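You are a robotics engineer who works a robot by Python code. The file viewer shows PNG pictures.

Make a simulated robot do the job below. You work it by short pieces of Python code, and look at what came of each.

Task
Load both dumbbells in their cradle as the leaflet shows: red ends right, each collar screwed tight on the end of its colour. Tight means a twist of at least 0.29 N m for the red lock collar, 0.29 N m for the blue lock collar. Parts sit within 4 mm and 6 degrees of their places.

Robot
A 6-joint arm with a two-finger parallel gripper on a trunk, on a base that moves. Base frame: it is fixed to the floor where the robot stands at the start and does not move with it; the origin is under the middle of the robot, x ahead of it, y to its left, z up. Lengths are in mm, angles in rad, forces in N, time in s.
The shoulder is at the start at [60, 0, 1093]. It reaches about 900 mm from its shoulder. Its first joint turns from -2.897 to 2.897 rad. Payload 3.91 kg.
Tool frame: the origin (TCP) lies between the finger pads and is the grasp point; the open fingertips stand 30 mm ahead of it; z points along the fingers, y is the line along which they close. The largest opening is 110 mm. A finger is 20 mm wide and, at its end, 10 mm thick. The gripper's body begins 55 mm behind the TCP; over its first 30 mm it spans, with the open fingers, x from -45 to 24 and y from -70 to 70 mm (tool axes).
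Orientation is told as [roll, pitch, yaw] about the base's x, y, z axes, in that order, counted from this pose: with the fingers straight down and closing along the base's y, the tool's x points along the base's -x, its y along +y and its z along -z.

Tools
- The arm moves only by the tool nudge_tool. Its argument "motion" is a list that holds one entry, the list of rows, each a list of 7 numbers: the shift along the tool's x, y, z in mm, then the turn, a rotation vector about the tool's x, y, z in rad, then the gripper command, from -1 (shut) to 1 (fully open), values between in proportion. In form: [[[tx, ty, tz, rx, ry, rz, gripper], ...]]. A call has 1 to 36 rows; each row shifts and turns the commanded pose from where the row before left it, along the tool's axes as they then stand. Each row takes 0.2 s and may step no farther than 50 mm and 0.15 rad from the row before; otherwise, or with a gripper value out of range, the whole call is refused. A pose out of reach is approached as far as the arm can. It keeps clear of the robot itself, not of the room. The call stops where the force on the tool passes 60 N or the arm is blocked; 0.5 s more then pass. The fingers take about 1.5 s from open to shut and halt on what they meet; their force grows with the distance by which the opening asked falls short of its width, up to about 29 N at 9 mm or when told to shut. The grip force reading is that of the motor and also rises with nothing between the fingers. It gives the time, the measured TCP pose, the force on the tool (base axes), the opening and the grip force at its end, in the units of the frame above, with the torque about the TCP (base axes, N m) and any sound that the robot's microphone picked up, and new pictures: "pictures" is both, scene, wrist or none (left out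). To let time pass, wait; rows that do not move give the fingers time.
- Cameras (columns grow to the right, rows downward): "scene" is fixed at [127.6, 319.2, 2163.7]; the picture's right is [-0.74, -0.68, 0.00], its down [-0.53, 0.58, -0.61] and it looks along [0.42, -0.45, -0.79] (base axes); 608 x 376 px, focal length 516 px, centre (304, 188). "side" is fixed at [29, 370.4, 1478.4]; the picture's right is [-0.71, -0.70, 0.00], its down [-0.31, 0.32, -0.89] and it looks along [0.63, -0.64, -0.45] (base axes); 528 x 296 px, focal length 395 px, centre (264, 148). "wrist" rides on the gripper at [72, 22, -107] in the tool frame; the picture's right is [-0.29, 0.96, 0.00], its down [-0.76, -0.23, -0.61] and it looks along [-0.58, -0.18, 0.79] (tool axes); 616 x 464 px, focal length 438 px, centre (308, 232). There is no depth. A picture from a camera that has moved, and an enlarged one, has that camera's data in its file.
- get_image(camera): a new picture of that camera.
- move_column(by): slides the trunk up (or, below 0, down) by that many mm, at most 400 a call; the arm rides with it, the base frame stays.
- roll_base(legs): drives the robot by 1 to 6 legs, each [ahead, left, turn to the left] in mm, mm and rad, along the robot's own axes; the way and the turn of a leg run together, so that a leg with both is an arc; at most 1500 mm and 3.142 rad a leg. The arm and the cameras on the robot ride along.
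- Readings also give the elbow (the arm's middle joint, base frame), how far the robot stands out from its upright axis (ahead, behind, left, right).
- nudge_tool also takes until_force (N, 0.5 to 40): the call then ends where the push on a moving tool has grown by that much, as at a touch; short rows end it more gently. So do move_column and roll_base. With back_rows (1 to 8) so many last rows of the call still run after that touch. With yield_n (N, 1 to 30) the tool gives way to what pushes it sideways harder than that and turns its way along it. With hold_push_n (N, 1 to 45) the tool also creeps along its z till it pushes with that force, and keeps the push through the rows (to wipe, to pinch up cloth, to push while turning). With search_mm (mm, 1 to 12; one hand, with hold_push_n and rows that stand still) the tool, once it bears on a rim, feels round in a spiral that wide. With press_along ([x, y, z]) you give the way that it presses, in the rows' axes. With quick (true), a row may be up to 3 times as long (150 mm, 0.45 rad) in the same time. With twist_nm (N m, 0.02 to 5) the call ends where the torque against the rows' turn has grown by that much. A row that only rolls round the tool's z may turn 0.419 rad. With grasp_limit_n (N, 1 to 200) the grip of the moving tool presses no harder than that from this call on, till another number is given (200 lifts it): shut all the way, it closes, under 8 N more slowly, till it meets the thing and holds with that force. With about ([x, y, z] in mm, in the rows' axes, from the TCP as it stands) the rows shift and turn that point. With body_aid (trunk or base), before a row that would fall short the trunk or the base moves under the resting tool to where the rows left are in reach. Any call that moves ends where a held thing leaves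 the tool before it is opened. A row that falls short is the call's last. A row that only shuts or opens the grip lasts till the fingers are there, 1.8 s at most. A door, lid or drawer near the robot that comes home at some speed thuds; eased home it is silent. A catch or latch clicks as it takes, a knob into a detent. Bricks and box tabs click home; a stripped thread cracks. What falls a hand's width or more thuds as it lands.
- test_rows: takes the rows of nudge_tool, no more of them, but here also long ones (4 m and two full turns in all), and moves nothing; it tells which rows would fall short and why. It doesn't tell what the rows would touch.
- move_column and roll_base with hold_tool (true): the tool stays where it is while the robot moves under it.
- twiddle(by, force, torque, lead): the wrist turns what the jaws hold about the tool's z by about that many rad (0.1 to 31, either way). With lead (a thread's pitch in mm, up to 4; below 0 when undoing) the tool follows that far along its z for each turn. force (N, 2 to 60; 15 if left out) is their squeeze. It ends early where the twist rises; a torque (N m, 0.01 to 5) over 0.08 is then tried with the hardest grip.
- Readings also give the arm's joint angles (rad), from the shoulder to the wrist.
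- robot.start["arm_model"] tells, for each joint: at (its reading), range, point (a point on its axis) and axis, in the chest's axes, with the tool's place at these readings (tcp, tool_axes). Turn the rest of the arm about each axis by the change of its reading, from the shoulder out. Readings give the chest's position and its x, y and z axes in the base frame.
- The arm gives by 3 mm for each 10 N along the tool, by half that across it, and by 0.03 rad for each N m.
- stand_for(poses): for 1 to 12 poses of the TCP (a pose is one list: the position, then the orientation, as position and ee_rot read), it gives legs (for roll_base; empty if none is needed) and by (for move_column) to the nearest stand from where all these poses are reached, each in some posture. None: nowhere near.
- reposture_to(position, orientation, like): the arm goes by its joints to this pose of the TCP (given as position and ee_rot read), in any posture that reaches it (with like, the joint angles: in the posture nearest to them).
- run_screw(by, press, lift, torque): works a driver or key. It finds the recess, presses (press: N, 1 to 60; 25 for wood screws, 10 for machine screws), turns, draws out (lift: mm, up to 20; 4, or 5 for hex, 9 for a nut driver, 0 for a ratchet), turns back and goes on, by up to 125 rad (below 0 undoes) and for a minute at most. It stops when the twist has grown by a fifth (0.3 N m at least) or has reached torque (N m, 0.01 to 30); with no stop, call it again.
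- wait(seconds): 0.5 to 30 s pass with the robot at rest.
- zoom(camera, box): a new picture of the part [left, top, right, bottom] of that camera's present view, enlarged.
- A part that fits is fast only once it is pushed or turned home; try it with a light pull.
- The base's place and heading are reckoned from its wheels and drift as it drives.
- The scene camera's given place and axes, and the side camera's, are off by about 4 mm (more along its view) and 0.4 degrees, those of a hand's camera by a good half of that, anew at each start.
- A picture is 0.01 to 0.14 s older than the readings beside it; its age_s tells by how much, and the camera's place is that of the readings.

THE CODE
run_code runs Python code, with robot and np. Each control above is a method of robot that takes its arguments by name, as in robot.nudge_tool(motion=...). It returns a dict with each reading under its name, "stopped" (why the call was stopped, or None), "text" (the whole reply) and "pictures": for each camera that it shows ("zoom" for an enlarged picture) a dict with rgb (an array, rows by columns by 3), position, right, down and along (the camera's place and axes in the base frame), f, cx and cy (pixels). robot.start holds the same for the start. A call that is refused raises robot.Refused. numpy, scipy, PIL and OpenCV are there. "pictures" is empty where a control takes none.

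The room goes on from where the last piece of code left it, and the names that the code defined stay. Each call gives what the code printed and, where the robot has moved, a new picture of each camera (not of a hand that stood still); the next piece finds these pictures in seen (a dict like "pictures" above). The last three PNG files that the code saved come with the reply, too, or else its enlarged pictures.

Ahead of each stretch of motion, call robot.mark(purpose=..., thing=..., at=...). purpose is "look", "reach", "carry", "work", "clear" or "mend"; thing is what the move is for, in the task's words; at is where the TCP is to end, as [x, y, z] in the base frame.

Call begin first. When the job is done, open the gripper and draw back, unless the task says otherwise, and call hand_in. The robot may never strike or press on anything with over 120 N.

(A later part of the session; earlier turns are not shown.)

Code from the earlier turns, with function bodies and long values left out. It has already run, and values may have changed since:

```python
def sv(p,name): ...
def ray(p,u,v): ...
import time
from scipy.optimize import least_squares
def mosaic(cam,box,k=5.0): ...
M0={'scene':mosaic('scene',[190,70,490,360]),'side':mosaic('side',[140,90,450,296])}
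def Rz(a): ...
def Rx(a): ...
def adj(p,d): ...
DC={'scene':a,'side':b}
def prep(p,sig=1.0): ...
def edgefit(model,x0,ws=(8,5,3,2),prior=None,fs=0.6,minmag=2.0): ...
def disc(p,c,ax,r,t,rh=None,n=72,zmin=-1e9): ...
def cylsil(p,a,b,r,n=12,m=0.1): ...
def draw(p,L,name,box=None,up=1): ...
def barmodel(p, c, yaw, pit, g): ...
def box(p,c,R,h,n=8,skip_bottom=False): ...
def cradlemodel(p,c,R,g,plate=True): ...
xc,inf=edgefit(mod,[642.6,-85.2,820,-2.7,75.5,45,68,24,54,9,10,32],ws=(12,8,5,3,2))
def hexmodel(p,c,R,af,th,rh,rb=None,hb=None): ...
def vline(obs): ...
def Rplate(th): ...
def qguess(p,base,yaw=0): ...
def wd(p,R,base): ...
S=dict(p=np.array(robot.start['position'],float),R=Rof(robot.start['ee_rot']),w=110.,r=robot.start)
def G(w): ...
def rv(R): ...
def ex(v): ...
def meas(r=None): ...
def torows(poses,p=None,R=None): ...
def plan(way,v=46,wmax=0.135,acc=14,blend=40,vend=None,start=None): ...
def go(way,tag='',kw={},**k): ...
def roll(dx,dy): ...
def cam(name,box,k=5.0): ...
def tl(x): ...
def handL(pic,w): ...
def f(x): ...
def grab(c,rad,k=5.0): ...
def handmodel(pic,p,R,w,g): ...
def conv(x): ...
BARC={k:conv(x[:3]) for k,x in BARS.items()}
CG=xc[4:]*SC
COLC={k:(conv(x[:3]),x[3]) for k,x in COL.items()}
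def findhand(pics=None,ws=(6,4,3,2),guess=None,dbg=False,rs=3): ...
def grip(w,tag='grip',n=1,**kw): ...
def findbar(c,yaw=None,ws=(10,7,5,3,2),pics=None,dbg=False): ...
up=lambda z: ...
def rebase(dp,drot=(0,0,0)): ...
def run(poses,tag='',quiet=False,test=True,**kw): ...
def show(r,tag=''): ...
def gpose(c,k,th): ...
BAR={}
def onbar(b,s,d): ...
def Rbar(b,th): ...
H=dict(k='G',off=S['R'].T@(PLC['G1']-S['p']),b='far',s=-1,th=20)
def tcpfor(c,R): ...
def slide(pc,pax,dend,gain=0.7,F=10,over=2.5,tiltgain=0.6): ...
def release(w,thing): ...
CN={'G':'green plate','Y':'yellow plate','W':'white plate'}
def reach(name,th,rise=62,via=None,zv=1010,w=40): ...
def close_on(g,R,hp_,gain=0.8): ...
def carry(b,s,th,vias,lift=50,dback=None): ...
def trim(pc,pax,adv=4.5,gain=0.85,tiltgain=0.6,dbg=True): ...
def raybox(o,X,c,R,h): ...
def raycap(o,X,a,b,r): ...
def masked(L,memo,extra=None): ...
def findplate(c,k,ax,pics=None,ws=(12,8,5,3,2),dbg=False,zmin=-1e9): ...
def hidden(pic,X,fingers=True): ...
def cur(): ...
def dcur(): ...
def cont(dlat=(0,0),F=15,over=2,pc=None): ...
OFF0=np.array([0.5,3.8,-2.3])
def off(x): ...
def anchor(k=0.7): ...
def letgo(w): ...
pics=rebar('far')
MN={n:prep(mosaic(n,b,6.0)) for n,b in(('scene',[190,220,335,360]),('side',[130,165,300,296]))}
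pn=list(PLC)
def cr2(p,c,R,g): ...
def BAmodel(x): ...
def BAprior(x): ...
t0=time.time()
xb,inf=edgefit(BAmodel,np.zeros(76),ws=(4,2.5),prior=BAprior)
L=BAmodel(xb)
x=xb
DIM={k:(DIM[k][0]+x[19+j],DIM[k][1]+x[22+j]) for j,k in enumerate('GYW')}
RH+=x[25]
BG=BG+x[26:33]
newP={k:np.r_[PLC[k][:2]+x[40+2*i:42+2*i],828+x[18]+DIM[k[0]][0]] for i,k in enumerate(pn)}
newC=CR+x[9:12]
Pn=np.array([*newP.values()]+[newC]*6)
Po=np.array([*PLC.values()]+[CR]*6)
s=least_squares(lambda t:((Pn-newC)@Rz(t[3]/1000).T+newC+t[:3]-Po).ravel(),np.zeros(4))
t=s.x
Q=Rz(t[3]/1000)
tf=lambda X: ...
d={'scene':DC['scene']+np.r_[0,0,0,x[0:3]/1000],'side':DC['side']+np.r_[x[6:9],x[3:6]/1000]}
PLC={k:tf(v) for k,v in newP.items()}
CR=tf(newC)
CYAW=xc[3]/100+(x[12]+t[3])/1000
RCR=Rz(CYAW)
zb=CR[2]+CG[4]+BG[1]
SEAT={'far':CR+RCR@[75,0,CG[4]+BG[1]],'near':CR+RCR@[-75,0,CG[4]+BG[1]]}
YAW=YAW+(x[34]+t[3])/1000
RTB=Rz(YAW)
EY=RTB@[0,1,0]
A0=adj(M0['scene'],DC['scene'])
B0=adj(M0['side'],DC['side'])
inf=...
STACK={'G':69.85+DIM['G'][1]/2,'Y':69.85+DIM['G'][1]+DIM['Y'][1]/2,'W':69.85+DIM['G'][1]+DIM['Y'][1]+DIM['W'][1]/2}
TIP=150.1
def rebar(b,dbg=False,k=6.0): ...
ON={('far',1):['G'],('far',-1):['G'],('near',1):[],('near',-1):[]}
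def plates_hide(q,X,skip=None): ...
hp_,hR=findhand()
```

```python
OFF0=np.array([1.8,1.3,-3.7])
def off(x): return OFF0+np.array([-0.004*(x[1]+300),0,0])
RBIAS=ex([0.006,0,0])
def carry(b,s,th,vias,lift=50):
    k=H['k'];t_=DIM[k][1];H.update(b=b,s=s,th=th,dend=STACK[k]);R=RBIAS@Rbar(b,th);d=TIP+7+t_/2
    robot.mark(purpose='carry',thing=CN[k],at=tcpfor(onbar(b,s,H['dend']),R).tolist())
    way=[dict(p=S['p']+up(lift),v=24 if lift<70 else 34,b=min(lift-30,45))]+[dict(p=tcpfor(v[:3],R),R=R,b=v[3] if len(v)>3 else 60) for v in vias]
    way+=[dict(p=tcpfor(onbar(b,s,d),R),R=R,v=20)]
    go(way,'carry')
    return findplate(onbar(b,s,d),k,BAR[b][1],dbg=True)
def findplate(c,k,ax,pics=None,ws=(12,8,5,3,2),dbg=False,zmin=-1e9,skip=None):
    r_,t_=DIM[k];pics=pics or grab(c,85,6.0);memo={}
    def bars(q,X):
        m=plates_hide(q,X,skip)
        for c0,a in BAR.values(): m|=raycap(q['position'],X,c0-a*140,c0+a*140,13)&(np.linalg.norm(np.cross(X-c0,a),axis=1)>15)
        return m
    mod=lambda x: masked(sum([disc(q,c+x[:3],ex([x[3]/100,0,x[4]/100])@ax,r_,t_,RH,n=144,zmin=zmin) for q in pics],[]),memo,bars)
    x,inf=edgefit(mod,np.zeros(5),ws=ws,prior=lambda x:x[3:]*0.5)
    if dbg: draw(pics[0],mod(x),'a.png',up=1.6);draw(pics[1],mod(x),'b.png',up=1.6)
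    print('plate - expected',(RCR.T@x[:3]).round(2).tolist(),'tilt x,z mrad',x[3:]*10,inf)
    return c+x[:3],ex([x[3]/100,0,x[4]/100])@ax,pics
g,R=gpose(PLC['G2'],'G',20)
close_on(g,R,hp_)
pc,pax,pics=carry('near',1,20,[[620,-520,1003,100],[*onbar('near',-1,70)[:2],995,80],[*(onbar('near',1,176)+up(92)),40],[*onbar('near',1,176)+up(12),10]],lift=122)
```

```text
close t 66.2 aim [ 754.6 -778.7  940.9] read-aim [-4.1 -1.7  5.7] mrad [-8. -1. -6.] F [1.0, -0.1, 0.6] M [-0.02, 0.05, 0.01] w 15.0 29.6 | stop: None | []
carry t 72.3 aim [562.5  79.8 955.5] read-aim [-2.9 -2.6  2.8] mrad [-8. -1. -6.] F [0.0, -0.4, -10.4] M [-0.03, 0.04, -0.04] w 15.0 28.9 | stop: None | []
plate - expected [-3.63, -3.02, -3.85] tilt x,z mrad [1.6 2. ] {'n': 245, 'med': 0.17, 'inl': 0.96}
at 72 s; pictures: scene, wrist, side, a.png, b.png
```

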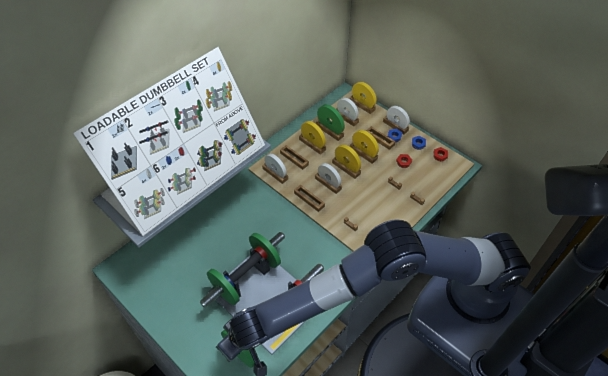

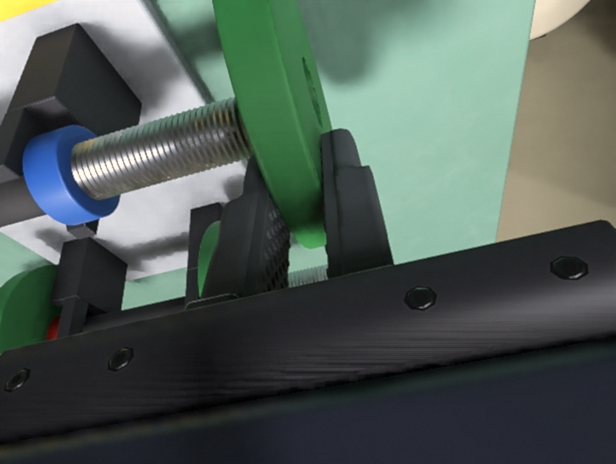

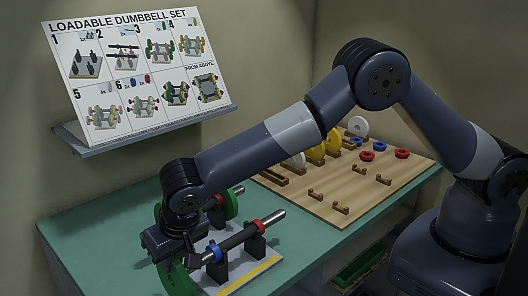

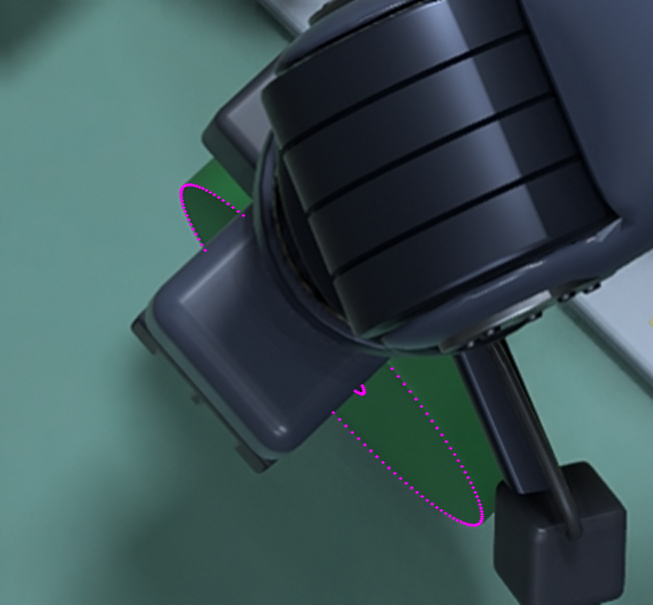

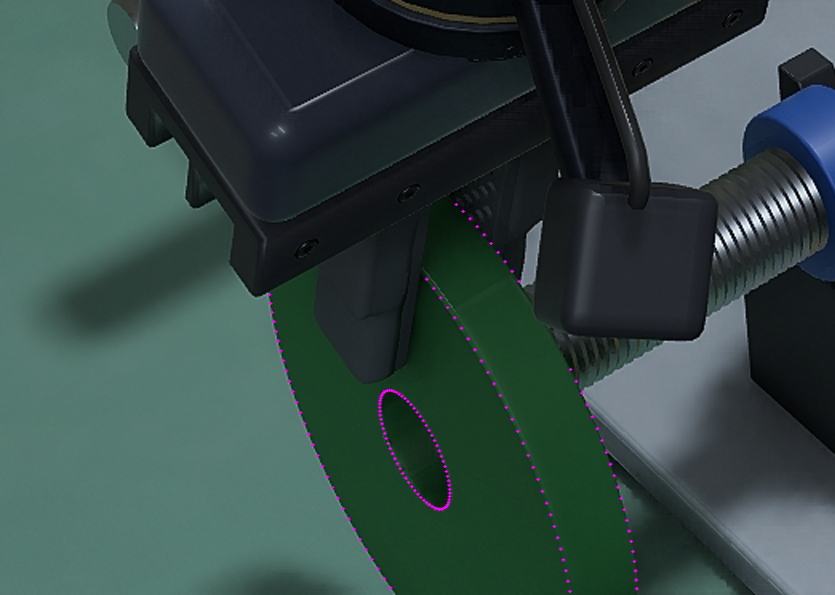

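```python
def lateral(pc):
    c0,ax=BAR[H['b']];d=H['s']*(pc-c0)@ax;return d,pc-onbar(H['b'],H['s'],d)
def sync(pc):
    "book-keeping follows the measured plate"
    rebase(pc-cur())
def slide(pc,pax,gain=0.6,F=16,over=2.0,tiltgain=0.5,dend=None):
    b,s=H['b'],H['s'];c0,ax=BAR[b];d,lat=lateral(pc);lat=lat+up(0.2);dend=dend or H['dend']
    sync(pc);R=ex(tiltgain*np.cross(pax,ax))@S['R'];c1=pc-gain*lat
    gap=max(1.5,d-DIM[H['k']][1]/2-TIP)
    way=[dict(p=tcpfor(c1-s*ax*gap,R),R=R,v=3,b=1),dict(p=tcpfor(c1-s*ax*(d-dend+over),R),v=5)]
    return run(plan(way),'slide',until_force=F)
def lineup(pc,pax,tol=1.6):
    for i in range(2):
        d,lat=lateral(pc)
        if np.linalg.norm(lat)<tol: break
        gap=d-DIM[H['k']][1]/2-TIP;sync(pc)
        pc,pax,pics=trim(pc,pax,max(0,gap-2.5),gain=0.85)
    return pc,pax
def check(dbg=True):
    pc,pax,pics=findplate(onbar(H['b'],H['s'],dcur()),H['k'],BAR[H['b']][1],dbg=dbg);print('d',round(lateral(pc)[0],2),'goal',round(H['dend'],2));return pc,pax
rebase([0,0,0],(-0.003,0,0.004));RBIAS=ex([0.002,0,0.002])
pc,pax=lineup(pc,pax)
if np.linalg.norm(lateral(pc)[1])<1.8:
    slide(pc,pax);pc,pax=check()
```

```text
trim t 73.0 aim [561.8  75.5 954.8] read-aim [0.7 0.5 5.9] mrad [-4. -1. -9.] F [0.9, 0.6, -10.4] M [0.02, 0.05, 0.01] w 15.0 28.9 | stop: None | []
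plate - expected [-0.12, -0.45, -1.14] tilt x,z mrad [0.8 2.3] {'n': 236, 'med': 0.21, 'inl': 0.96}
slide t 77.0 aim [560.2  -9.2 955. ] read-aim [0.9 0.6 5.2] mrad [ 5. -0. -4.] F [0.4, 2.2, -10.2] M [0.12, 0.03, -0.03] w 15.0 28.9 | stop: None | []
plate - expected [0.21, 2.01, -1.12] tilt x,z mrad [4.8 4. ] {'n': 289, 'med': 0.2, 'inl': 0.93}
d 77.18 goal 77.17
at 77 s; pictures: scene, wrist, side, a.png, b.png
```

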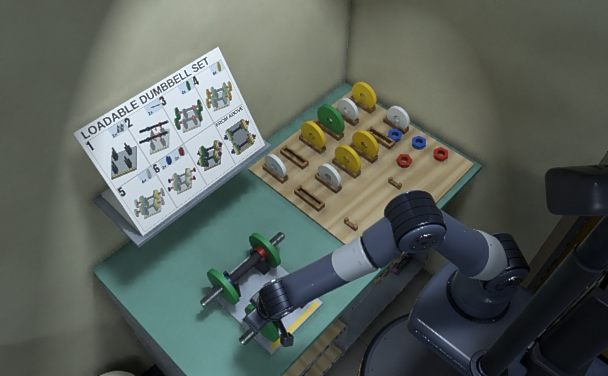

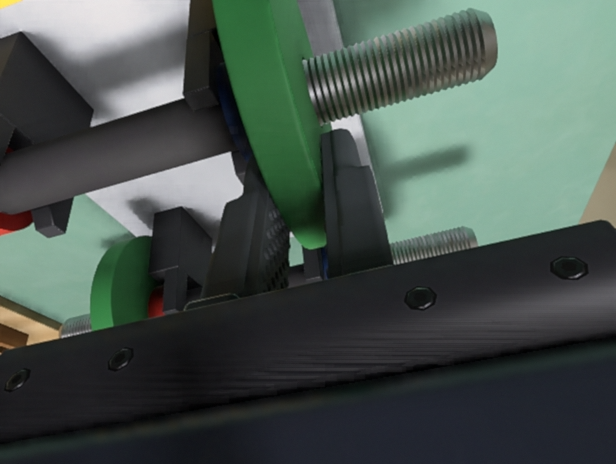

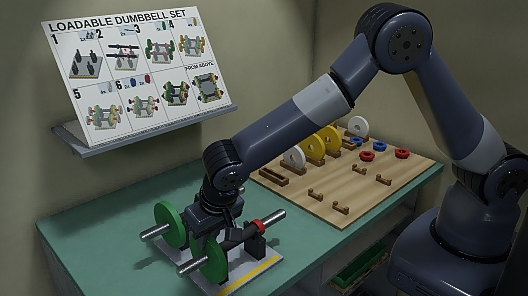

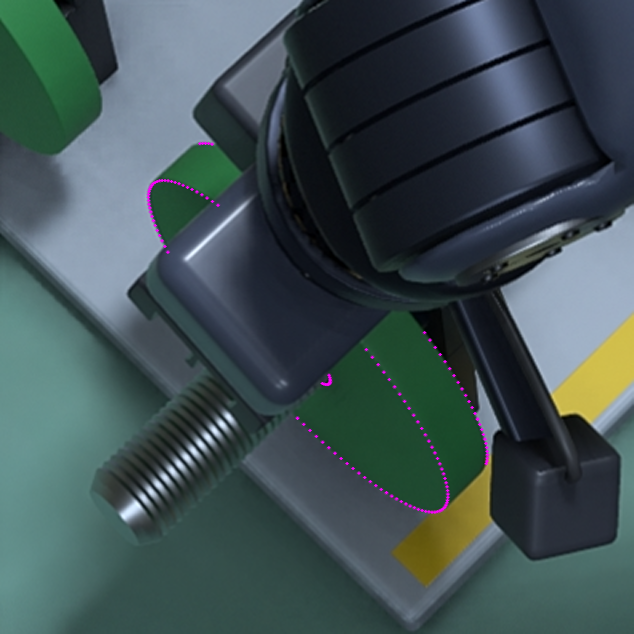

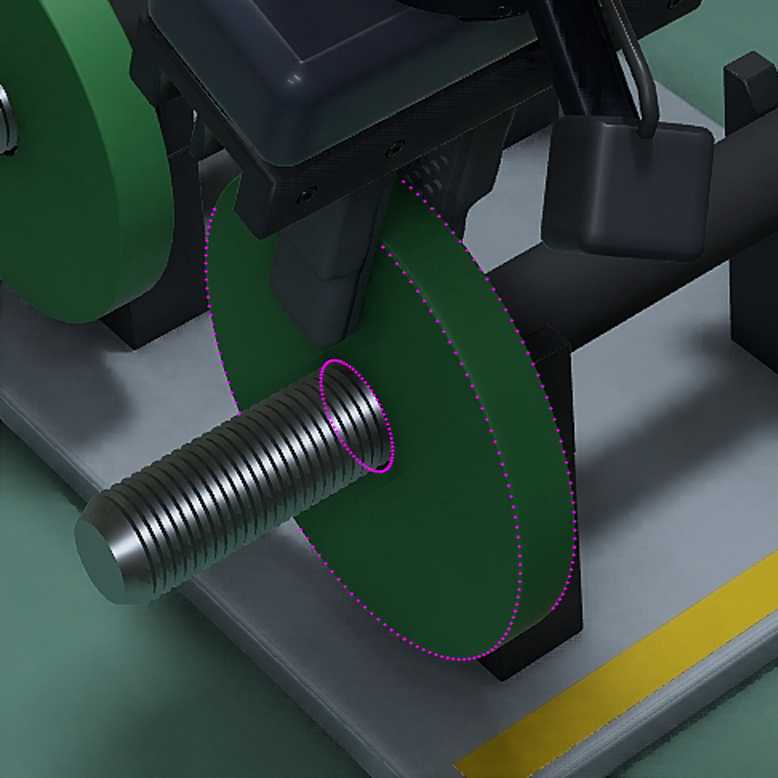

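```python
def letgo(w):
    robot.mark(purpose='clear',thing=CN[H['k']],at=(S['p']+up(50)).tolist())
    p=S['p']+H['s']*1.0*BAR[H['b']][1]
    run([(p,S['R'],w)],'open',test=False);print('anchor',anchor(0.5));ON[(H['b'],H['s'])].append(H['k'])
letgo(27)
g,R=reach('G4',28,via=[[640,-220,1030]])
hp_,hR=findhand(dbg=True)
rebar('near');rebar('far')
assert np.linalg.norm(hp_-g)<6
close_on(g,R,hp_)
pc,pax,pics=carry('near',-1,24,[[760,-520,1005,100],[*(onbar('near',-1,250)+[15,0,45]),50],[*onbar('near',-1,195),20]],lift=120)
```

```text
open t 77.7 aim [560.2  -8.2 955. ] read-aim [ 1.3 -0.1  5.4] mrad [ 4. -1. -5.] F [0.8, 0.3, 0.0] M [0.01, 0.0, -0.01] w 27.0 0.0 | stop: None | []
anchor [1.9 1.2 1.7]
to G4 t 82.6 aim [ 909.8 -692.4  940. ] read-aim [-5.9 -2.7  3.9] mrad [-3. -2. -5.] F [-0.6, -0.1, 0.5] M [0.0, 0.03, -0.04] w 40.4 0.0 | stop: None | []
hand - aim [-2.56, 1.39, 0.7] mrad [-5.6 -2.8  0.8] {'n': 140, 'med': 0.44, 'inl': 0.79}
bar near [-0.59, -0.97, 0.04] {'n': 277, 'med': 0.13, 'inl': 0.97}
bar far [-0.4, 0.53, 3.9] {'n': 220, 'med': 0.12, 'inl': 0.95}
close t 84.2 aim [ 909.8 -692.4  940. ] read-aim [-2.2 -3.3  6.2] mrad [ 1. -2. -7.] F [0.4, 1.6, 0.5] M [0.03, -0.07, 0.01] w 15.1 29.2 | stop: None | []
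carry t 89.1 aim [ 556.3 -249.4  955. ] read-aim [ 1.2 -3.1  5.6] mrad [-2. -0. -7.] F [-0.2, 0.3, -10.4] M [0.03, 0.01, 0.0] w 15.1 29.3 | stop: None | []
plate - expected [1.67, -2.49, -1.15] tilt x,z mrad [-0.7  2.4] {'n': 337, 'med': 0.19, 'inl': 0.91}
at 89 s; pictures: scene, wrist, side, a.png, b.png
```

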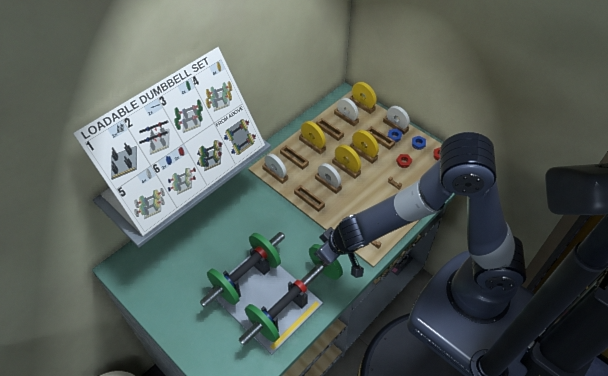

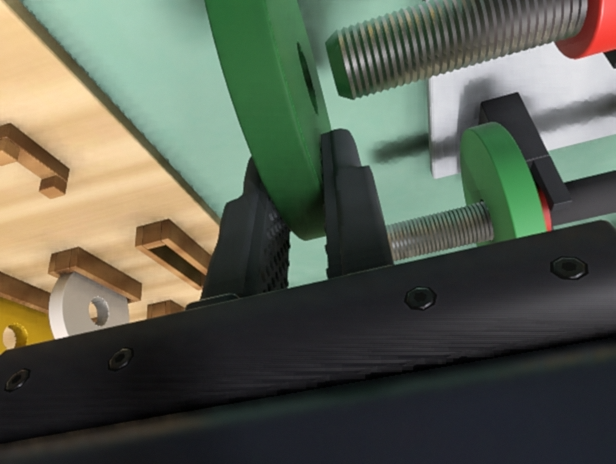

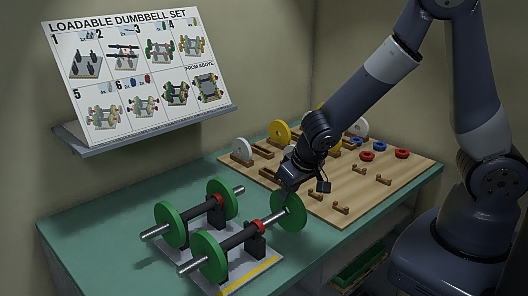

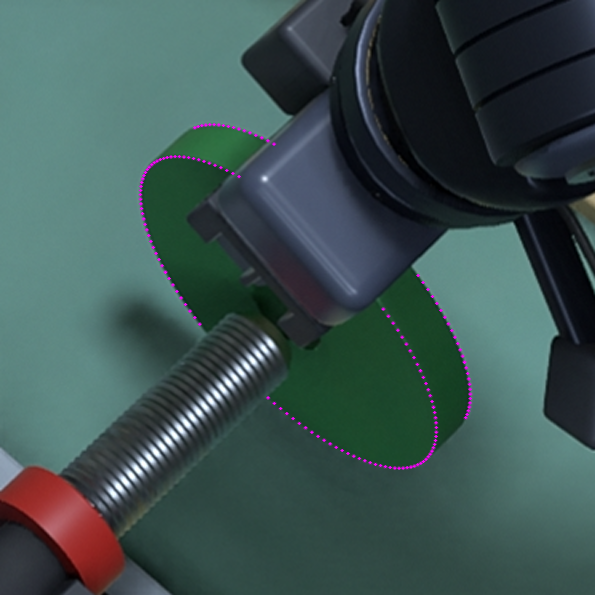

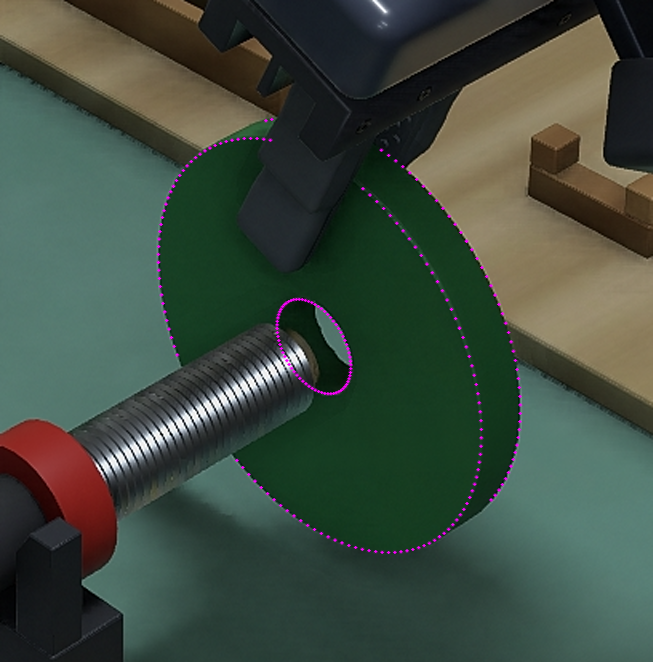

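```python
pc,pax=lineup(pc,pax)
assert np.linalg.norm(lateral(pc)[1])<1.8
slide(pc,pax);pc,pax=check()
```

```text
trim t 90.0 aim [ 556.7 -244.9  954.7] read-aim [-1.3  0.4  5.6] mrad [-2. -0. -5.] F [1.2, 0.3, -10.1] M [0.01, 0.05, 0.03] w 15.1 28.7 | stop: None | []
plate - expected [-0.97, 0.33, -0.92] tilt x,z mrad [-1.   2.5] {'n': 324, 'med': 0.2, 'inl': 0.91}
slide t 94.0 aim [ 558.1 -160.2  954.6] read-aim [ 0.6 -2.6  6.2] mrad [-4. -1. -6.] F [0.1, -3.4, -6.6] M [-0.09, -0.08, -0.03] w 15.1 28.4 | stop: None | []
plate - expected [-0.62, -2.38, -0.42] tilt x,z mrad [-4.8 -0.2] {'n': 268, 'med': 0.22, 'inl': 0.89}
d 77.55 goal 77.17
at 94 s; pictures: scene, wrist, side, a.png, b.png
```

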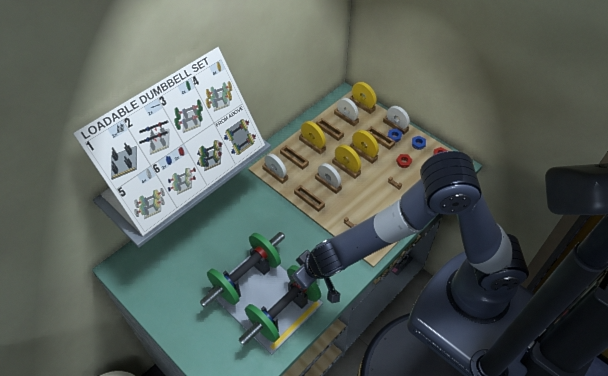

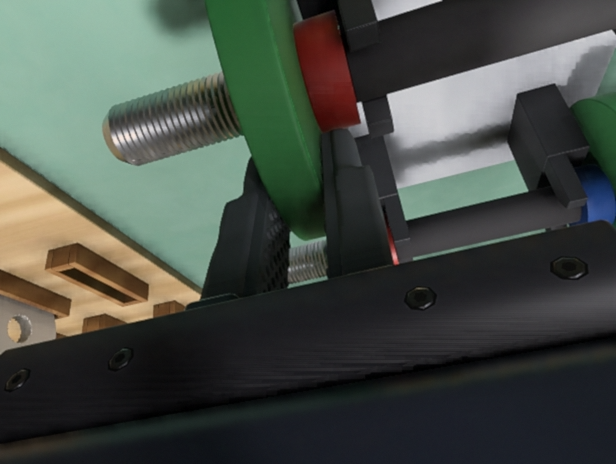

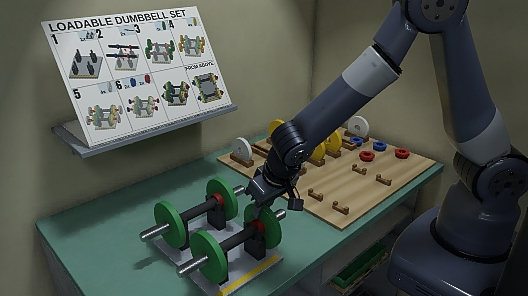

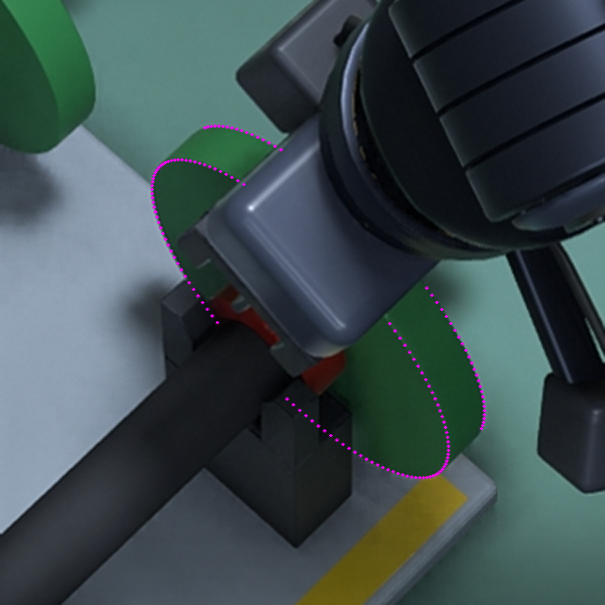

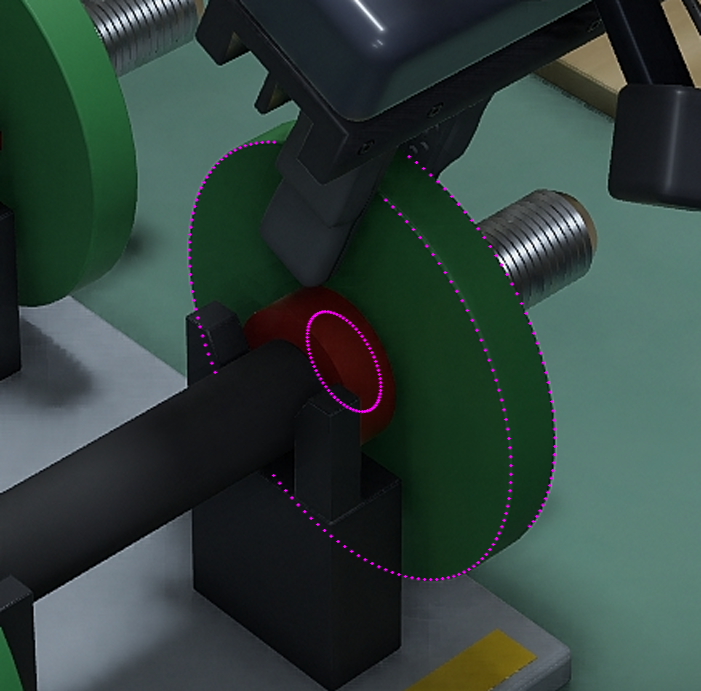

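```python
letgo(27)
g,R=reach('Y1',18,via=[[660,-380,1020]])
hp_,hR=findhand(dbg=True)
rebar('near')
assert np.linalg.norm(hp_-g)<6
close_on(g,R,hp_)
pc,pax,pics=carry('far',1,22,[[745,-400,1015,80],[*onbar('far',-1,100)[:2],1026,80],[*onbar('far',1,95)[:2],1026,40],[*(onbar('far',1,175)+up(88)),35],[*onbar('far',1,175)+up(12),10]],lift=105)
```

```text
open t 95.1 aim [ 558.1 -161.2  954.6] read-aim [0.4 1.7 7.1] mrad [-2. -1. -3.] F [-1.1, -0.5, -0.6] M [0.0, 0.06, -0.02] w 26.9 0.0 | stop: None | []
anchor [1.7 3.  3.4]
to Y1 t 98.9 aim [ 759.1 -599.   929. ] read-aim [-2.1 -3.6  6.7] mrad [-6. -6. -2.] F [0.2, -0.7, 0.1] M [0.0, -0.01, -0.03] w 40.6 0.1 | stop: None | []
hand - aim [2.39, -2.23, 1.13] mrad [-0.7 -4.7 16.1] {'n': 130, 'med': 0.29, 'inl': 0.83}
bar near [-0.6, -1.01, -0.29] {'n': 213, 'med': 0.13, 'inl': 0.99}
close t 100.6 aim [ 759.1 -599.   929. ] read-aim [-2.4 -1.1  4.8] mrad [-6. -1. -6.] F [-1.3, -1.1, 3.9] M [-0.01, 0.2, -0.02] w 13.9 28.7 | stop: None | []
carry t 105.7 aim [708.9  76.9 949.3] read-aim [-0.5 -0.3  2.6] mrad [-7. -6. -3.] F [-0.6, -0.3, -8.1] M [-0.01, 0.09, -0.01] w 13.9 28.8 | stop: None | []
plate - expected [-0.13, -0.14, -3.27] tilt x,z mrad [-0.8  3.1] {'n': 253, 'med': 0.18, 'inl': 0.99}
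at 106 s; pictures: scene, wrist, side, a.png, b.png
```

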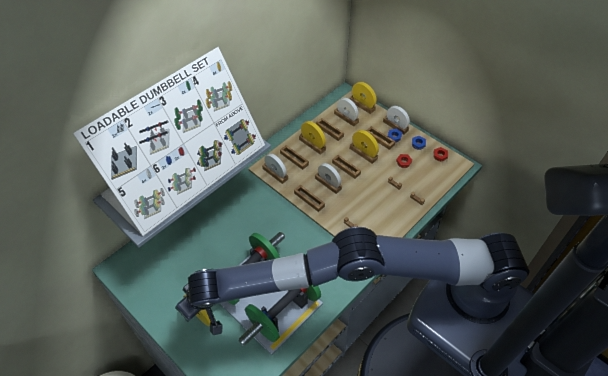

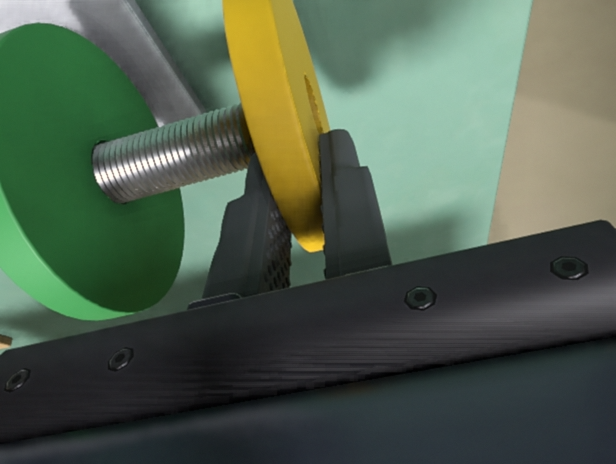

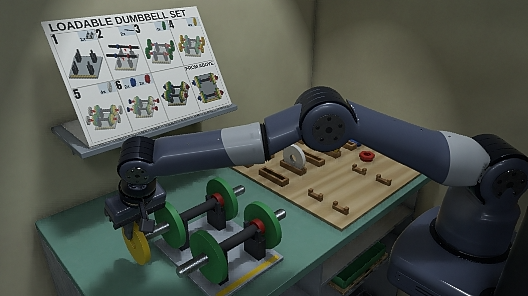

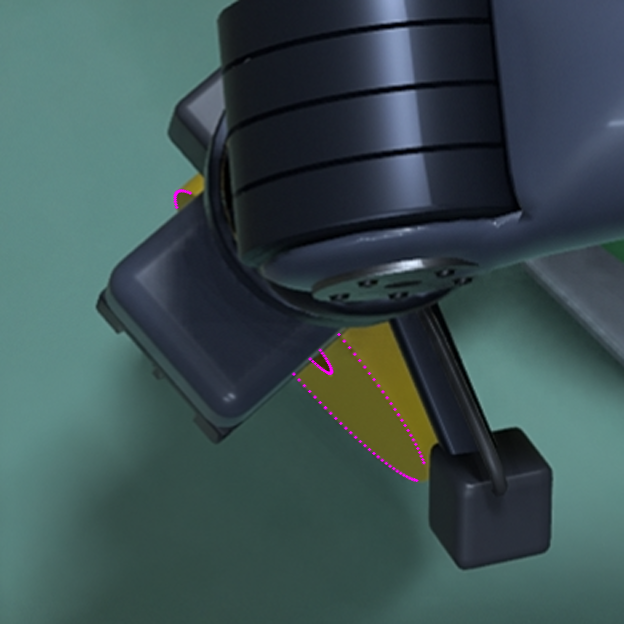

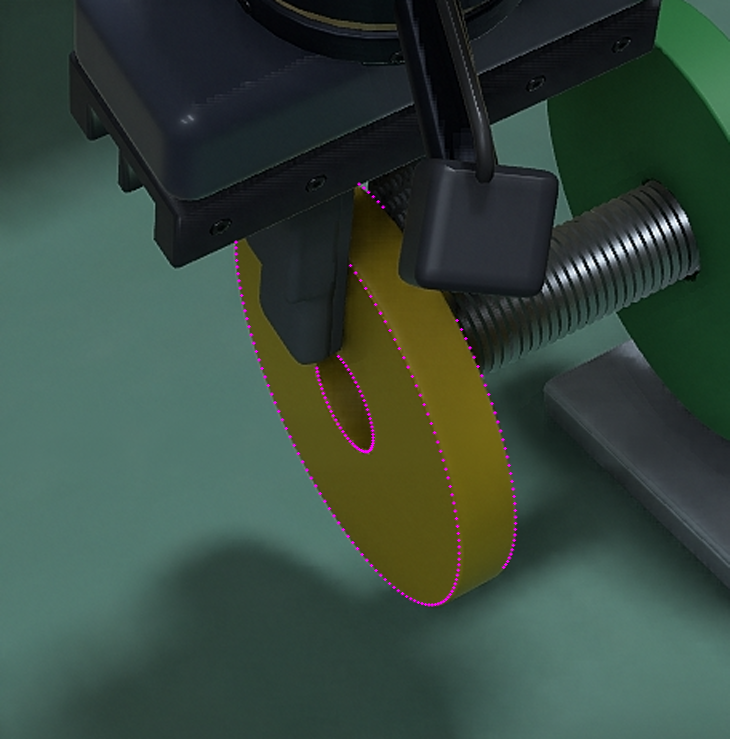

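```python
w=seen['wrist'];p,R=meas()
for uv in[(357,145),(372,167),(360,166),(389,262),(320,135),(324,270),(340,130)]:
    o,dd=ray(w,*uv);o=R.T@(o-p);dd=R.T@dd;print(uv,o+dd*(10-o[0])/dd[0])
pc,pax=lineup(pc,pax)
assert np.linalg.norm(lateral(pc)[1])<1.8
slide(pc,pax,over=0,dend=STACK['Y']+21);pc,pax=check()
```

```text
(357, 145) [10.  16.6 16.9]
(372, 167) [10.  19.4  1.7]
(360, 166) [10.  16.3  3.9]
(389, 262) [ 10.   18.3 -37.7]
(320, 135) [10.   5.2 31.2]
(324, 270) [ 10.    4.4 -35.6]
(340, 130) [10.  12.1 30.7]
trim t 107.2 aim [708.8  72.4 948.6] read-aim [-0.9 -0.1  6.4] mrad [-3. -2.  0.] F [-0.1, -0.2, -8.5] M [0.0, 0.09, 0.0] w 13.9 29.4 | stop: None | []
plate - expected [-0.32, 0.17, -0.3] tilt x,z mrad [-1.3  2.5] {'n': 247, 'med': 0.18, 'inl': 1.0}
slide t 109.7 aim [707.7  25.3 949. ] read-aim [-1.6  0.   4.7] mrad [-4. -4.  0.] F [2.2, -0.1, -9.8] M [0.07, -0.02, 0.01] w 13.9 29.1 | stop: None | []
plate - expected [0.07, 0.9, 0.27] tilt x,z mrad [-1.3  2.4] {'n': 256, 'med': 0.19, 'inl': 0.98}
d 113.35 goal 91.45
at 110 s; pictures: scene, wrist, side, a.png, b.png
```

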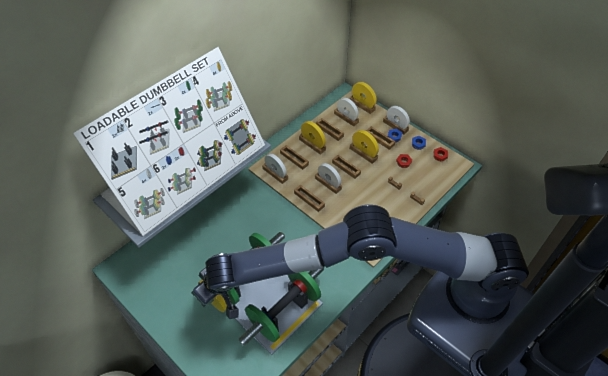

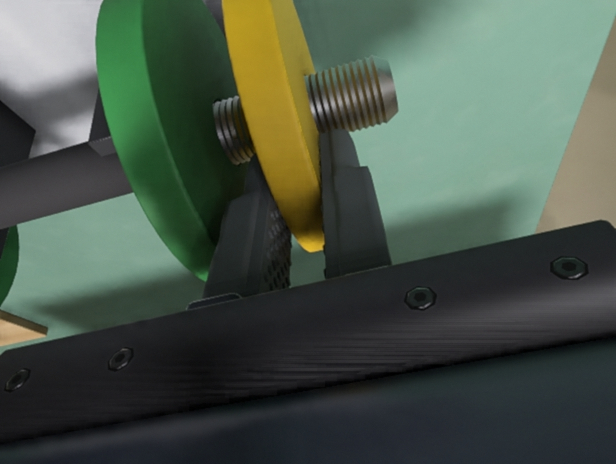

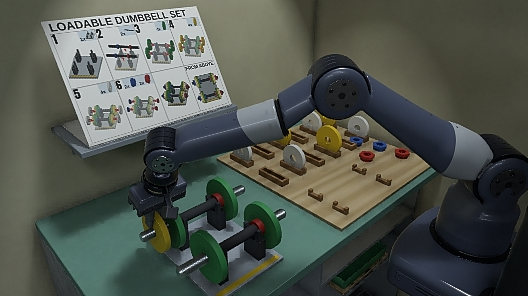

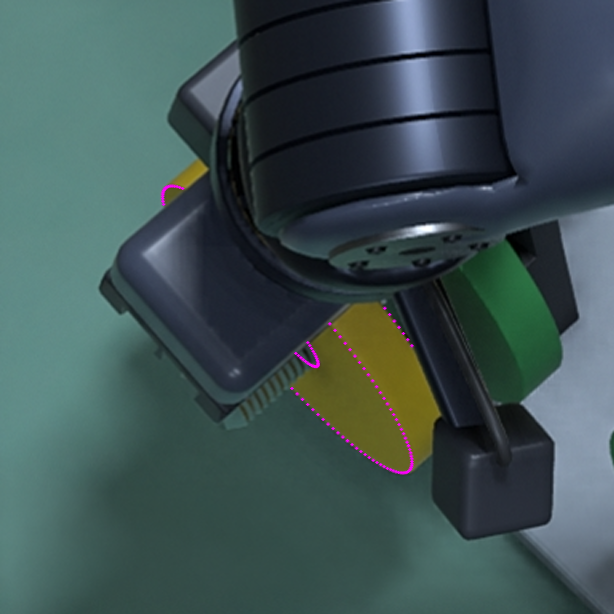

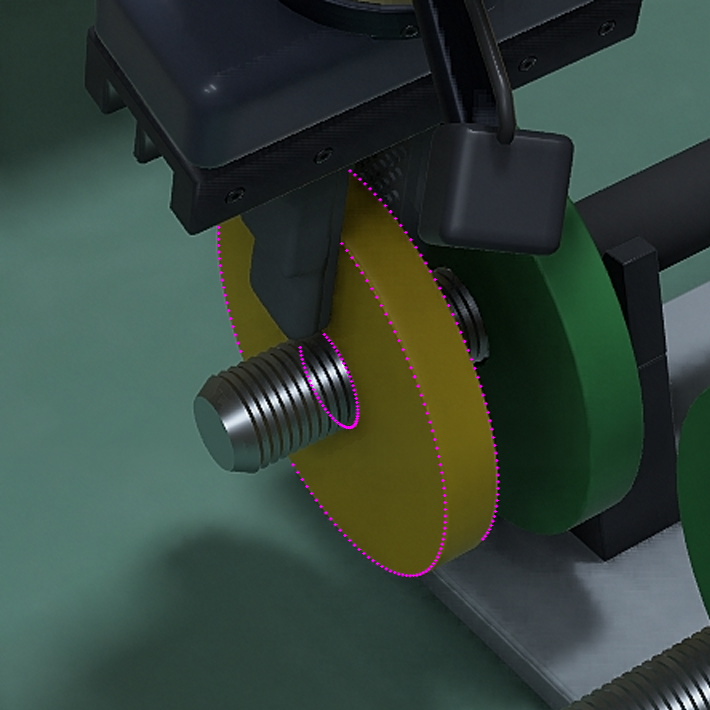

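```python
def presshome(pc):
    b,s,k=H['b'],H['s'],H['k'];ax=BAR[b][1];R=S['R'];t_=DIM[k][1];d=lateral(pc)[0];sync(pc)
    Pp=lambda dd,hp: onbar(b,s,dd)+up(hp)-15*R[:,2]
    inner=69.85;outer=STACK[k]+t_/2;wo=(d+t_/2+6)-(inner-6);dc=((d+t_/2+6)+(inner-6))/2;w1=t_+5
    robot.mark(purpose='work',thing=CN[k],at=Pp((inner+outer)/2,42).tolist())
    run([(S['p'],R,w1)],'open',test=False)
    top=82
    ps=plan([dict(p=Pp(d,top),b=4,v=22),dict(p=Pp(dc,top),b=3,v=5)],vend=5)
    # open only once the tips are above the green plate
    n0=next(i for i,q in enumerate(ps) if q[0][2]>Pp(d,top-3)[2])
    ps=[(q[0],q[1],w1 if i<=n0 else min(wo,w1+(i-n0)*22)) for i,q in enumerate(ps)]
    while ps[-2][2]<wo: ps.append((ps[-1][0],R,min(wo,ps[-1][2]+22)))
    ps+=plan([dict(p=Pp(dc,42),v=18)],start=ps[-1])
    r=run(ps,'step over')
    assert not r['stopped'] and abs(r['force'][2])<6
    fin=(inner+outer)/2-1.5;wf=outer-inner-4
    N=6;ps=[(Pp(dc+(fin-dc)*(i/N),42),R,wo+(wf-wo)*(i/N)) for i in range(1,N+1)];ps+=[ps[-1]]
    r=run(ps,'press');print('stack should be',round(outer-inner,1))
    return r
r=presshome(pc)
```

```text
open t 111.2 aim [708.   26.2 949.5] read-aim [-2.  -0.9  4.2] mrad [ 1. -1. -2.] F [-0.3, -0.4, 0.1] M [0.04, 0.0, 0.01] w 19.1 0.0 | stop: None | []
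step over t 113.4 aim [710.    7.9 955.3] read-aim [-2.1 -0.4  5.8] mrad [-6.  2. -0.] F [0.1, -0.6, 0.3] M [0.01, -0.02, 0.01] w 62.3 0.2 | stop: None | []
press t 115.3 aim [709.8  -4.6 955.3] read-aim [-1.5  1.7  5.1] mrad [ 2. -4. -1.] F [-1.8, 6.1, 0.4] M [0.02, 0.07, 0.03] w 29.0 11.4 | stop: None | []
stack should be 28.6
at 115 s; pictures: scene, wrist, side
```

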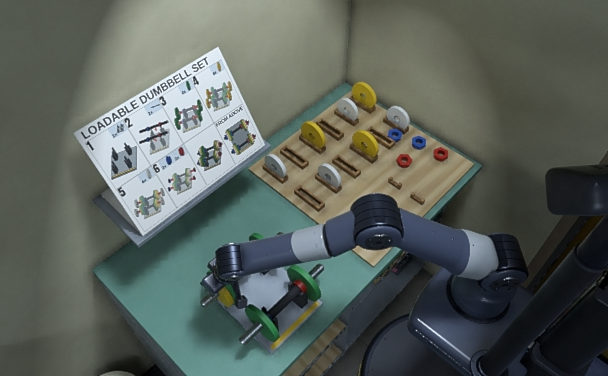

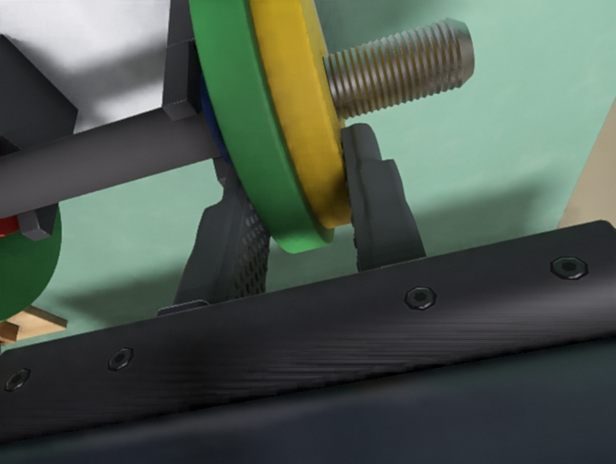

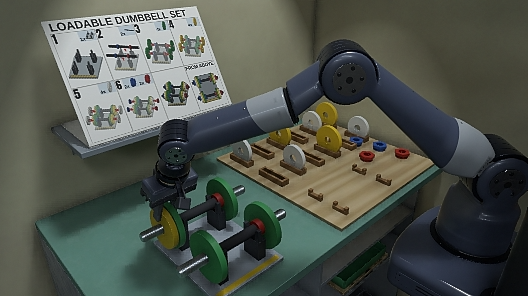

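```python
def checkstack(b,s):
    for k in ON[(b,s)]:
        pc,pax,_=findplate(onbar(b,s,STACK[k])-up(0.7),k,BAR[b][1],ws=(5,3,2),skip=(b,s,k));print('  ',b,s,k,'d',round(s*(pc-BAR[b][0])@BAR[b][1]-STACK[k],2))
def carry(b,s,th,vias,lift=50,ff=None):
    k=H['k'];t_=DIM[k][1];H.update(b=b,s=s,th=th,dend=STACK[k]);R=RBIAS@Rbar(b,th);d=TIP+7+t_/2
    ff=np.array(ff if ff is not None else ([0.5,0,2.6] if s>0 else [0,0,0.8]),float)
    robot.mark(purpose='carry',thing=CN[k],at=tcpfor(onbar(b,s,H['dend']),R).tolist())
    way=[dict(p=S['p']+up(lift),v=24 if lift<70 else 34,b=min(lift-30,45))]+[dict(p=tcpfor(v[:3]+ff,R),R=R,b=v[3] if len(v)>3 else 60) for v in vias]
    way+=[dict(p=tcpfor(onbar(b,s,d)+ff,R),R=R,v=20)]
    go(way,'carry')
    return findplate(onbar(b,s,d),k,BAR[b][1],dbg=True)
def leftvias(b): return [[*onbar(b,-1,100)[:2],1026,80],[*onbar(b,1,105)[:2],1026,40],[*(onbar(b,1,175)+up(88)),35],[*onbar(b,1,175)+up(12),10]]
letgo(41)
g,R=reach('Y2',18,via=[[730,-200,1030]])
hp_,hR=findhand(dbg=True)
rebar('far');checkstack('far',1)
assert np.linalg.norm(hp_-g)<6
close_on(g,R,hp_)
pc,pax,pics=carry('near',1,20,[[640,-480,1010,100]]+leftvias('near'),lift=100)
```

```text
open t 116.1 aim [709.8  -3.6 955.3] read-aim [-1.8 -2.3  5.9] mrad [ 2. -4.  0.] F [0.1, 0.4, 0.3] M [0.02, 0.0, 0.01] w 40.9 0.0 | stop: None | []
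anchor [-1.2 -1.   2.2]
to Y2 t 120.9 aim [ 756.7 -688.8  929. ] read-aim [-2.6  0.   7.2] mrad [-6. -4. -4.] F [-0.8, 0.2, -0.1] M [0.02, -0.01, -0.05] w 40.9 0.2 | stop: None | []
hand - aim [1.39, -0.72, 1.66] mrad [11.6 -1.9 -0.6] {'n': 134, 'med': 0.43, 'inl': 0.81}
bar far [-0.4, 0.51, 3.89] {'n': 220, 'med': 0.13, 'inl': 0.97}
plate - expected [0.37, 0.78, -0.15] tilt x,z mrad [-2.   3.5] {'n': 256, 'med': 0.15, 'inl': 0.99}
   far 1 G d 0.77
plate - expected [0.09, 0.93, -0.27] tilt x,z mrad [0.9 3.7] {'n': 337, 'med': 0.17, 'inl': 0.95}
   far 1 Y d 0.93
close t 122.2 aim [ 756.7 -688.8  929. ] read-aim [-4.6 -1.4  5.6] mrad [-8. -4. -6.] F [0.5, -2.9, -0.4] M [-0.14, -0.05, 0.0] w 14.0 29.2 | stop: None | []
carry t 127.6 aim [561.7  79.  952.1] read-aim [1.  2.6 1.5] mrad [-4. -2. -6.] F [-0.6, -0.2, -7.9] M [-0.02, 0.08, -0.01] w 14.0 29.2 | stop: None | []
plate - expected [1.27, 3.5, -2.5] tilt x,z mrad [0.3 3.2] {'n': 213, 'med': 0.2, 'inl': 0.98}
at 128 s; pictures: scene, wrist, side, a.png, b.png
```

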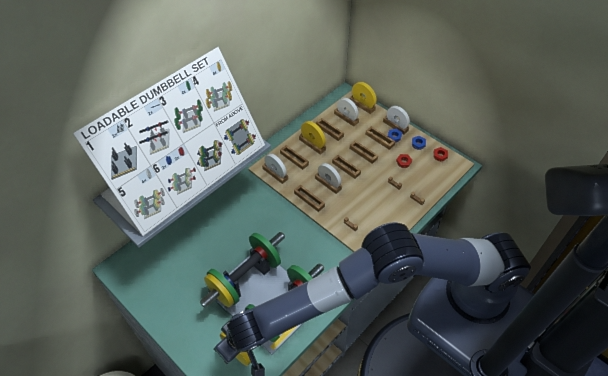

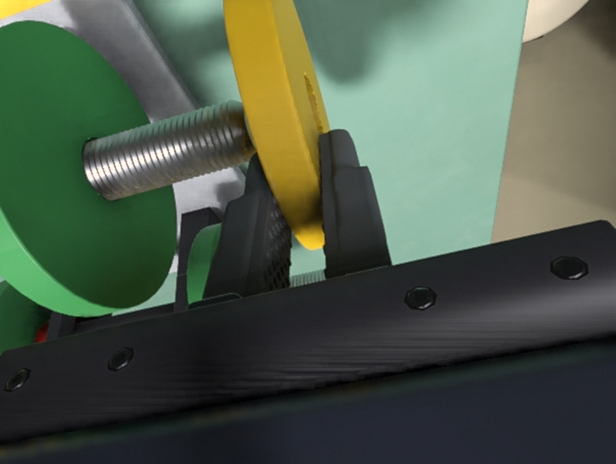

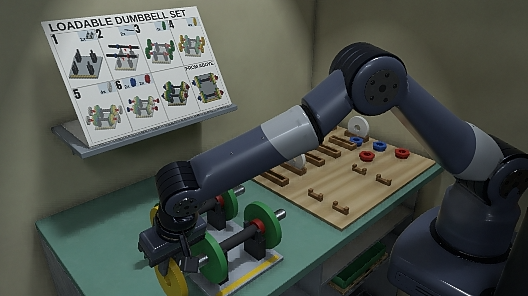

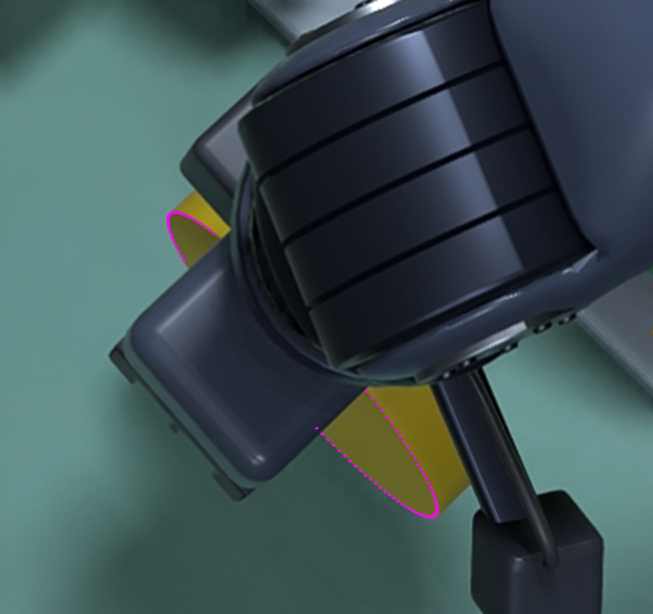

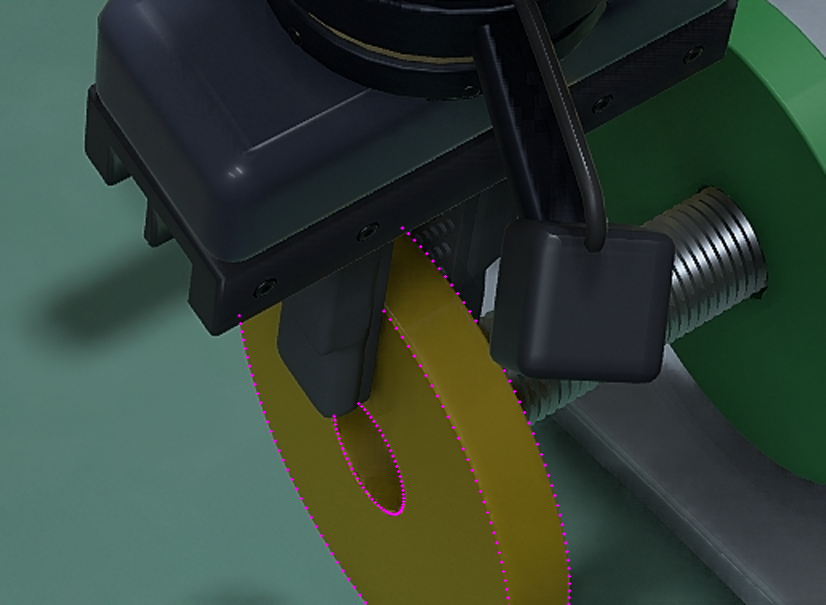

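```python
def mount(pc,pax,gap=20):
    pc,pax=lineup(pc,pax)
    assert np.linalg.norm(lateral(pc)[1])<1.8
    r=slide(pc,pax,over=0,dend=STACK[H['k']]+gap);pc,pax=check()
    assert abs(lateral(pc)[0]-STACK[H['k']]-gap)<3 and np.linalg.norm(lateral(pc)[1])<2.5
    return presshome(pc)
r=mount(pc,pax)
```

```text
trim t 129.4 aim [561.3  74.6 949. ] read-aim [-1.5 -1.3  8. ] mrad [-6.  1. -3.] F [-1.0, 0.2, -8.9] M [0.03, 0.08, 0.0] w 14.0 29.5 | stop: None | []
plate - expected [-1.34, -2.13, 1.21] tilt x,z mrad [-1.5  2.4] {'n': 215, 'med': 0.18, 'inl': 0.98}
trim t 129.9 aim [560.8  72.4 949.5] read-aim [1.2 0.1 6.6] mrad [-6.  1. -1.] F [0.0, -0.3, -7.8] M [-0.03, 0.07, 0.01] w 14.0 29.4 | stop: None | []
plate - expected [0.24, -0.61, 0.84] tilt x,z mrad [-1.8  2.7] {'n': 227, 'med': 0.19, 'inl': 0.98}
slide t 132.4 aim [560.   26.4 949.7] read-aim [-0.4  0.7  6.4] mrad [-5. -1.  2.] F [1.6, 1.2, -9.7] M [0.06, 0.01, -0.04] w 14.0 28.8 | stop: None | []
plate - expected [-0.32, -0.21, 0.32] tilt x,z mrad [-0.6  2.4] {'n': 255, 'med': 0.2, 'inl': 0.95}
d 111.24 goal 91.45
open t 133.1 aim [559.5  26.2 949.8] read-aim [-1.4 -0.3  6.7] mrad [-6. -3.  2.] F [-0.2, -1.2, 0.3] M [0.01, -0.02, 0.01] w 19.2 0.1 | stop: None | []
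step over t 135.4 aim [560.7   9.  955.5] read-aim [-1.1 -1.4  6. ] mrad [-5. -6. -3.] F [0.2, 0.5, -0.9] M [0.01, 0.01, -0.05] w 59.8 0.1 | stop: None | []
press t 137.3 aim [560.4  -2.4 955.5] read-aim [0.1 2.  5.6] mrad [ 0. -4. -0.] F [0.1, 6.9, -1.6] M [0.07, 0.01, 0.0] w 28.8 11.6 | stop: None | []
stack should be 28.6
at 137 s; pictures: scene, wrist, side, a.png, b.png
```

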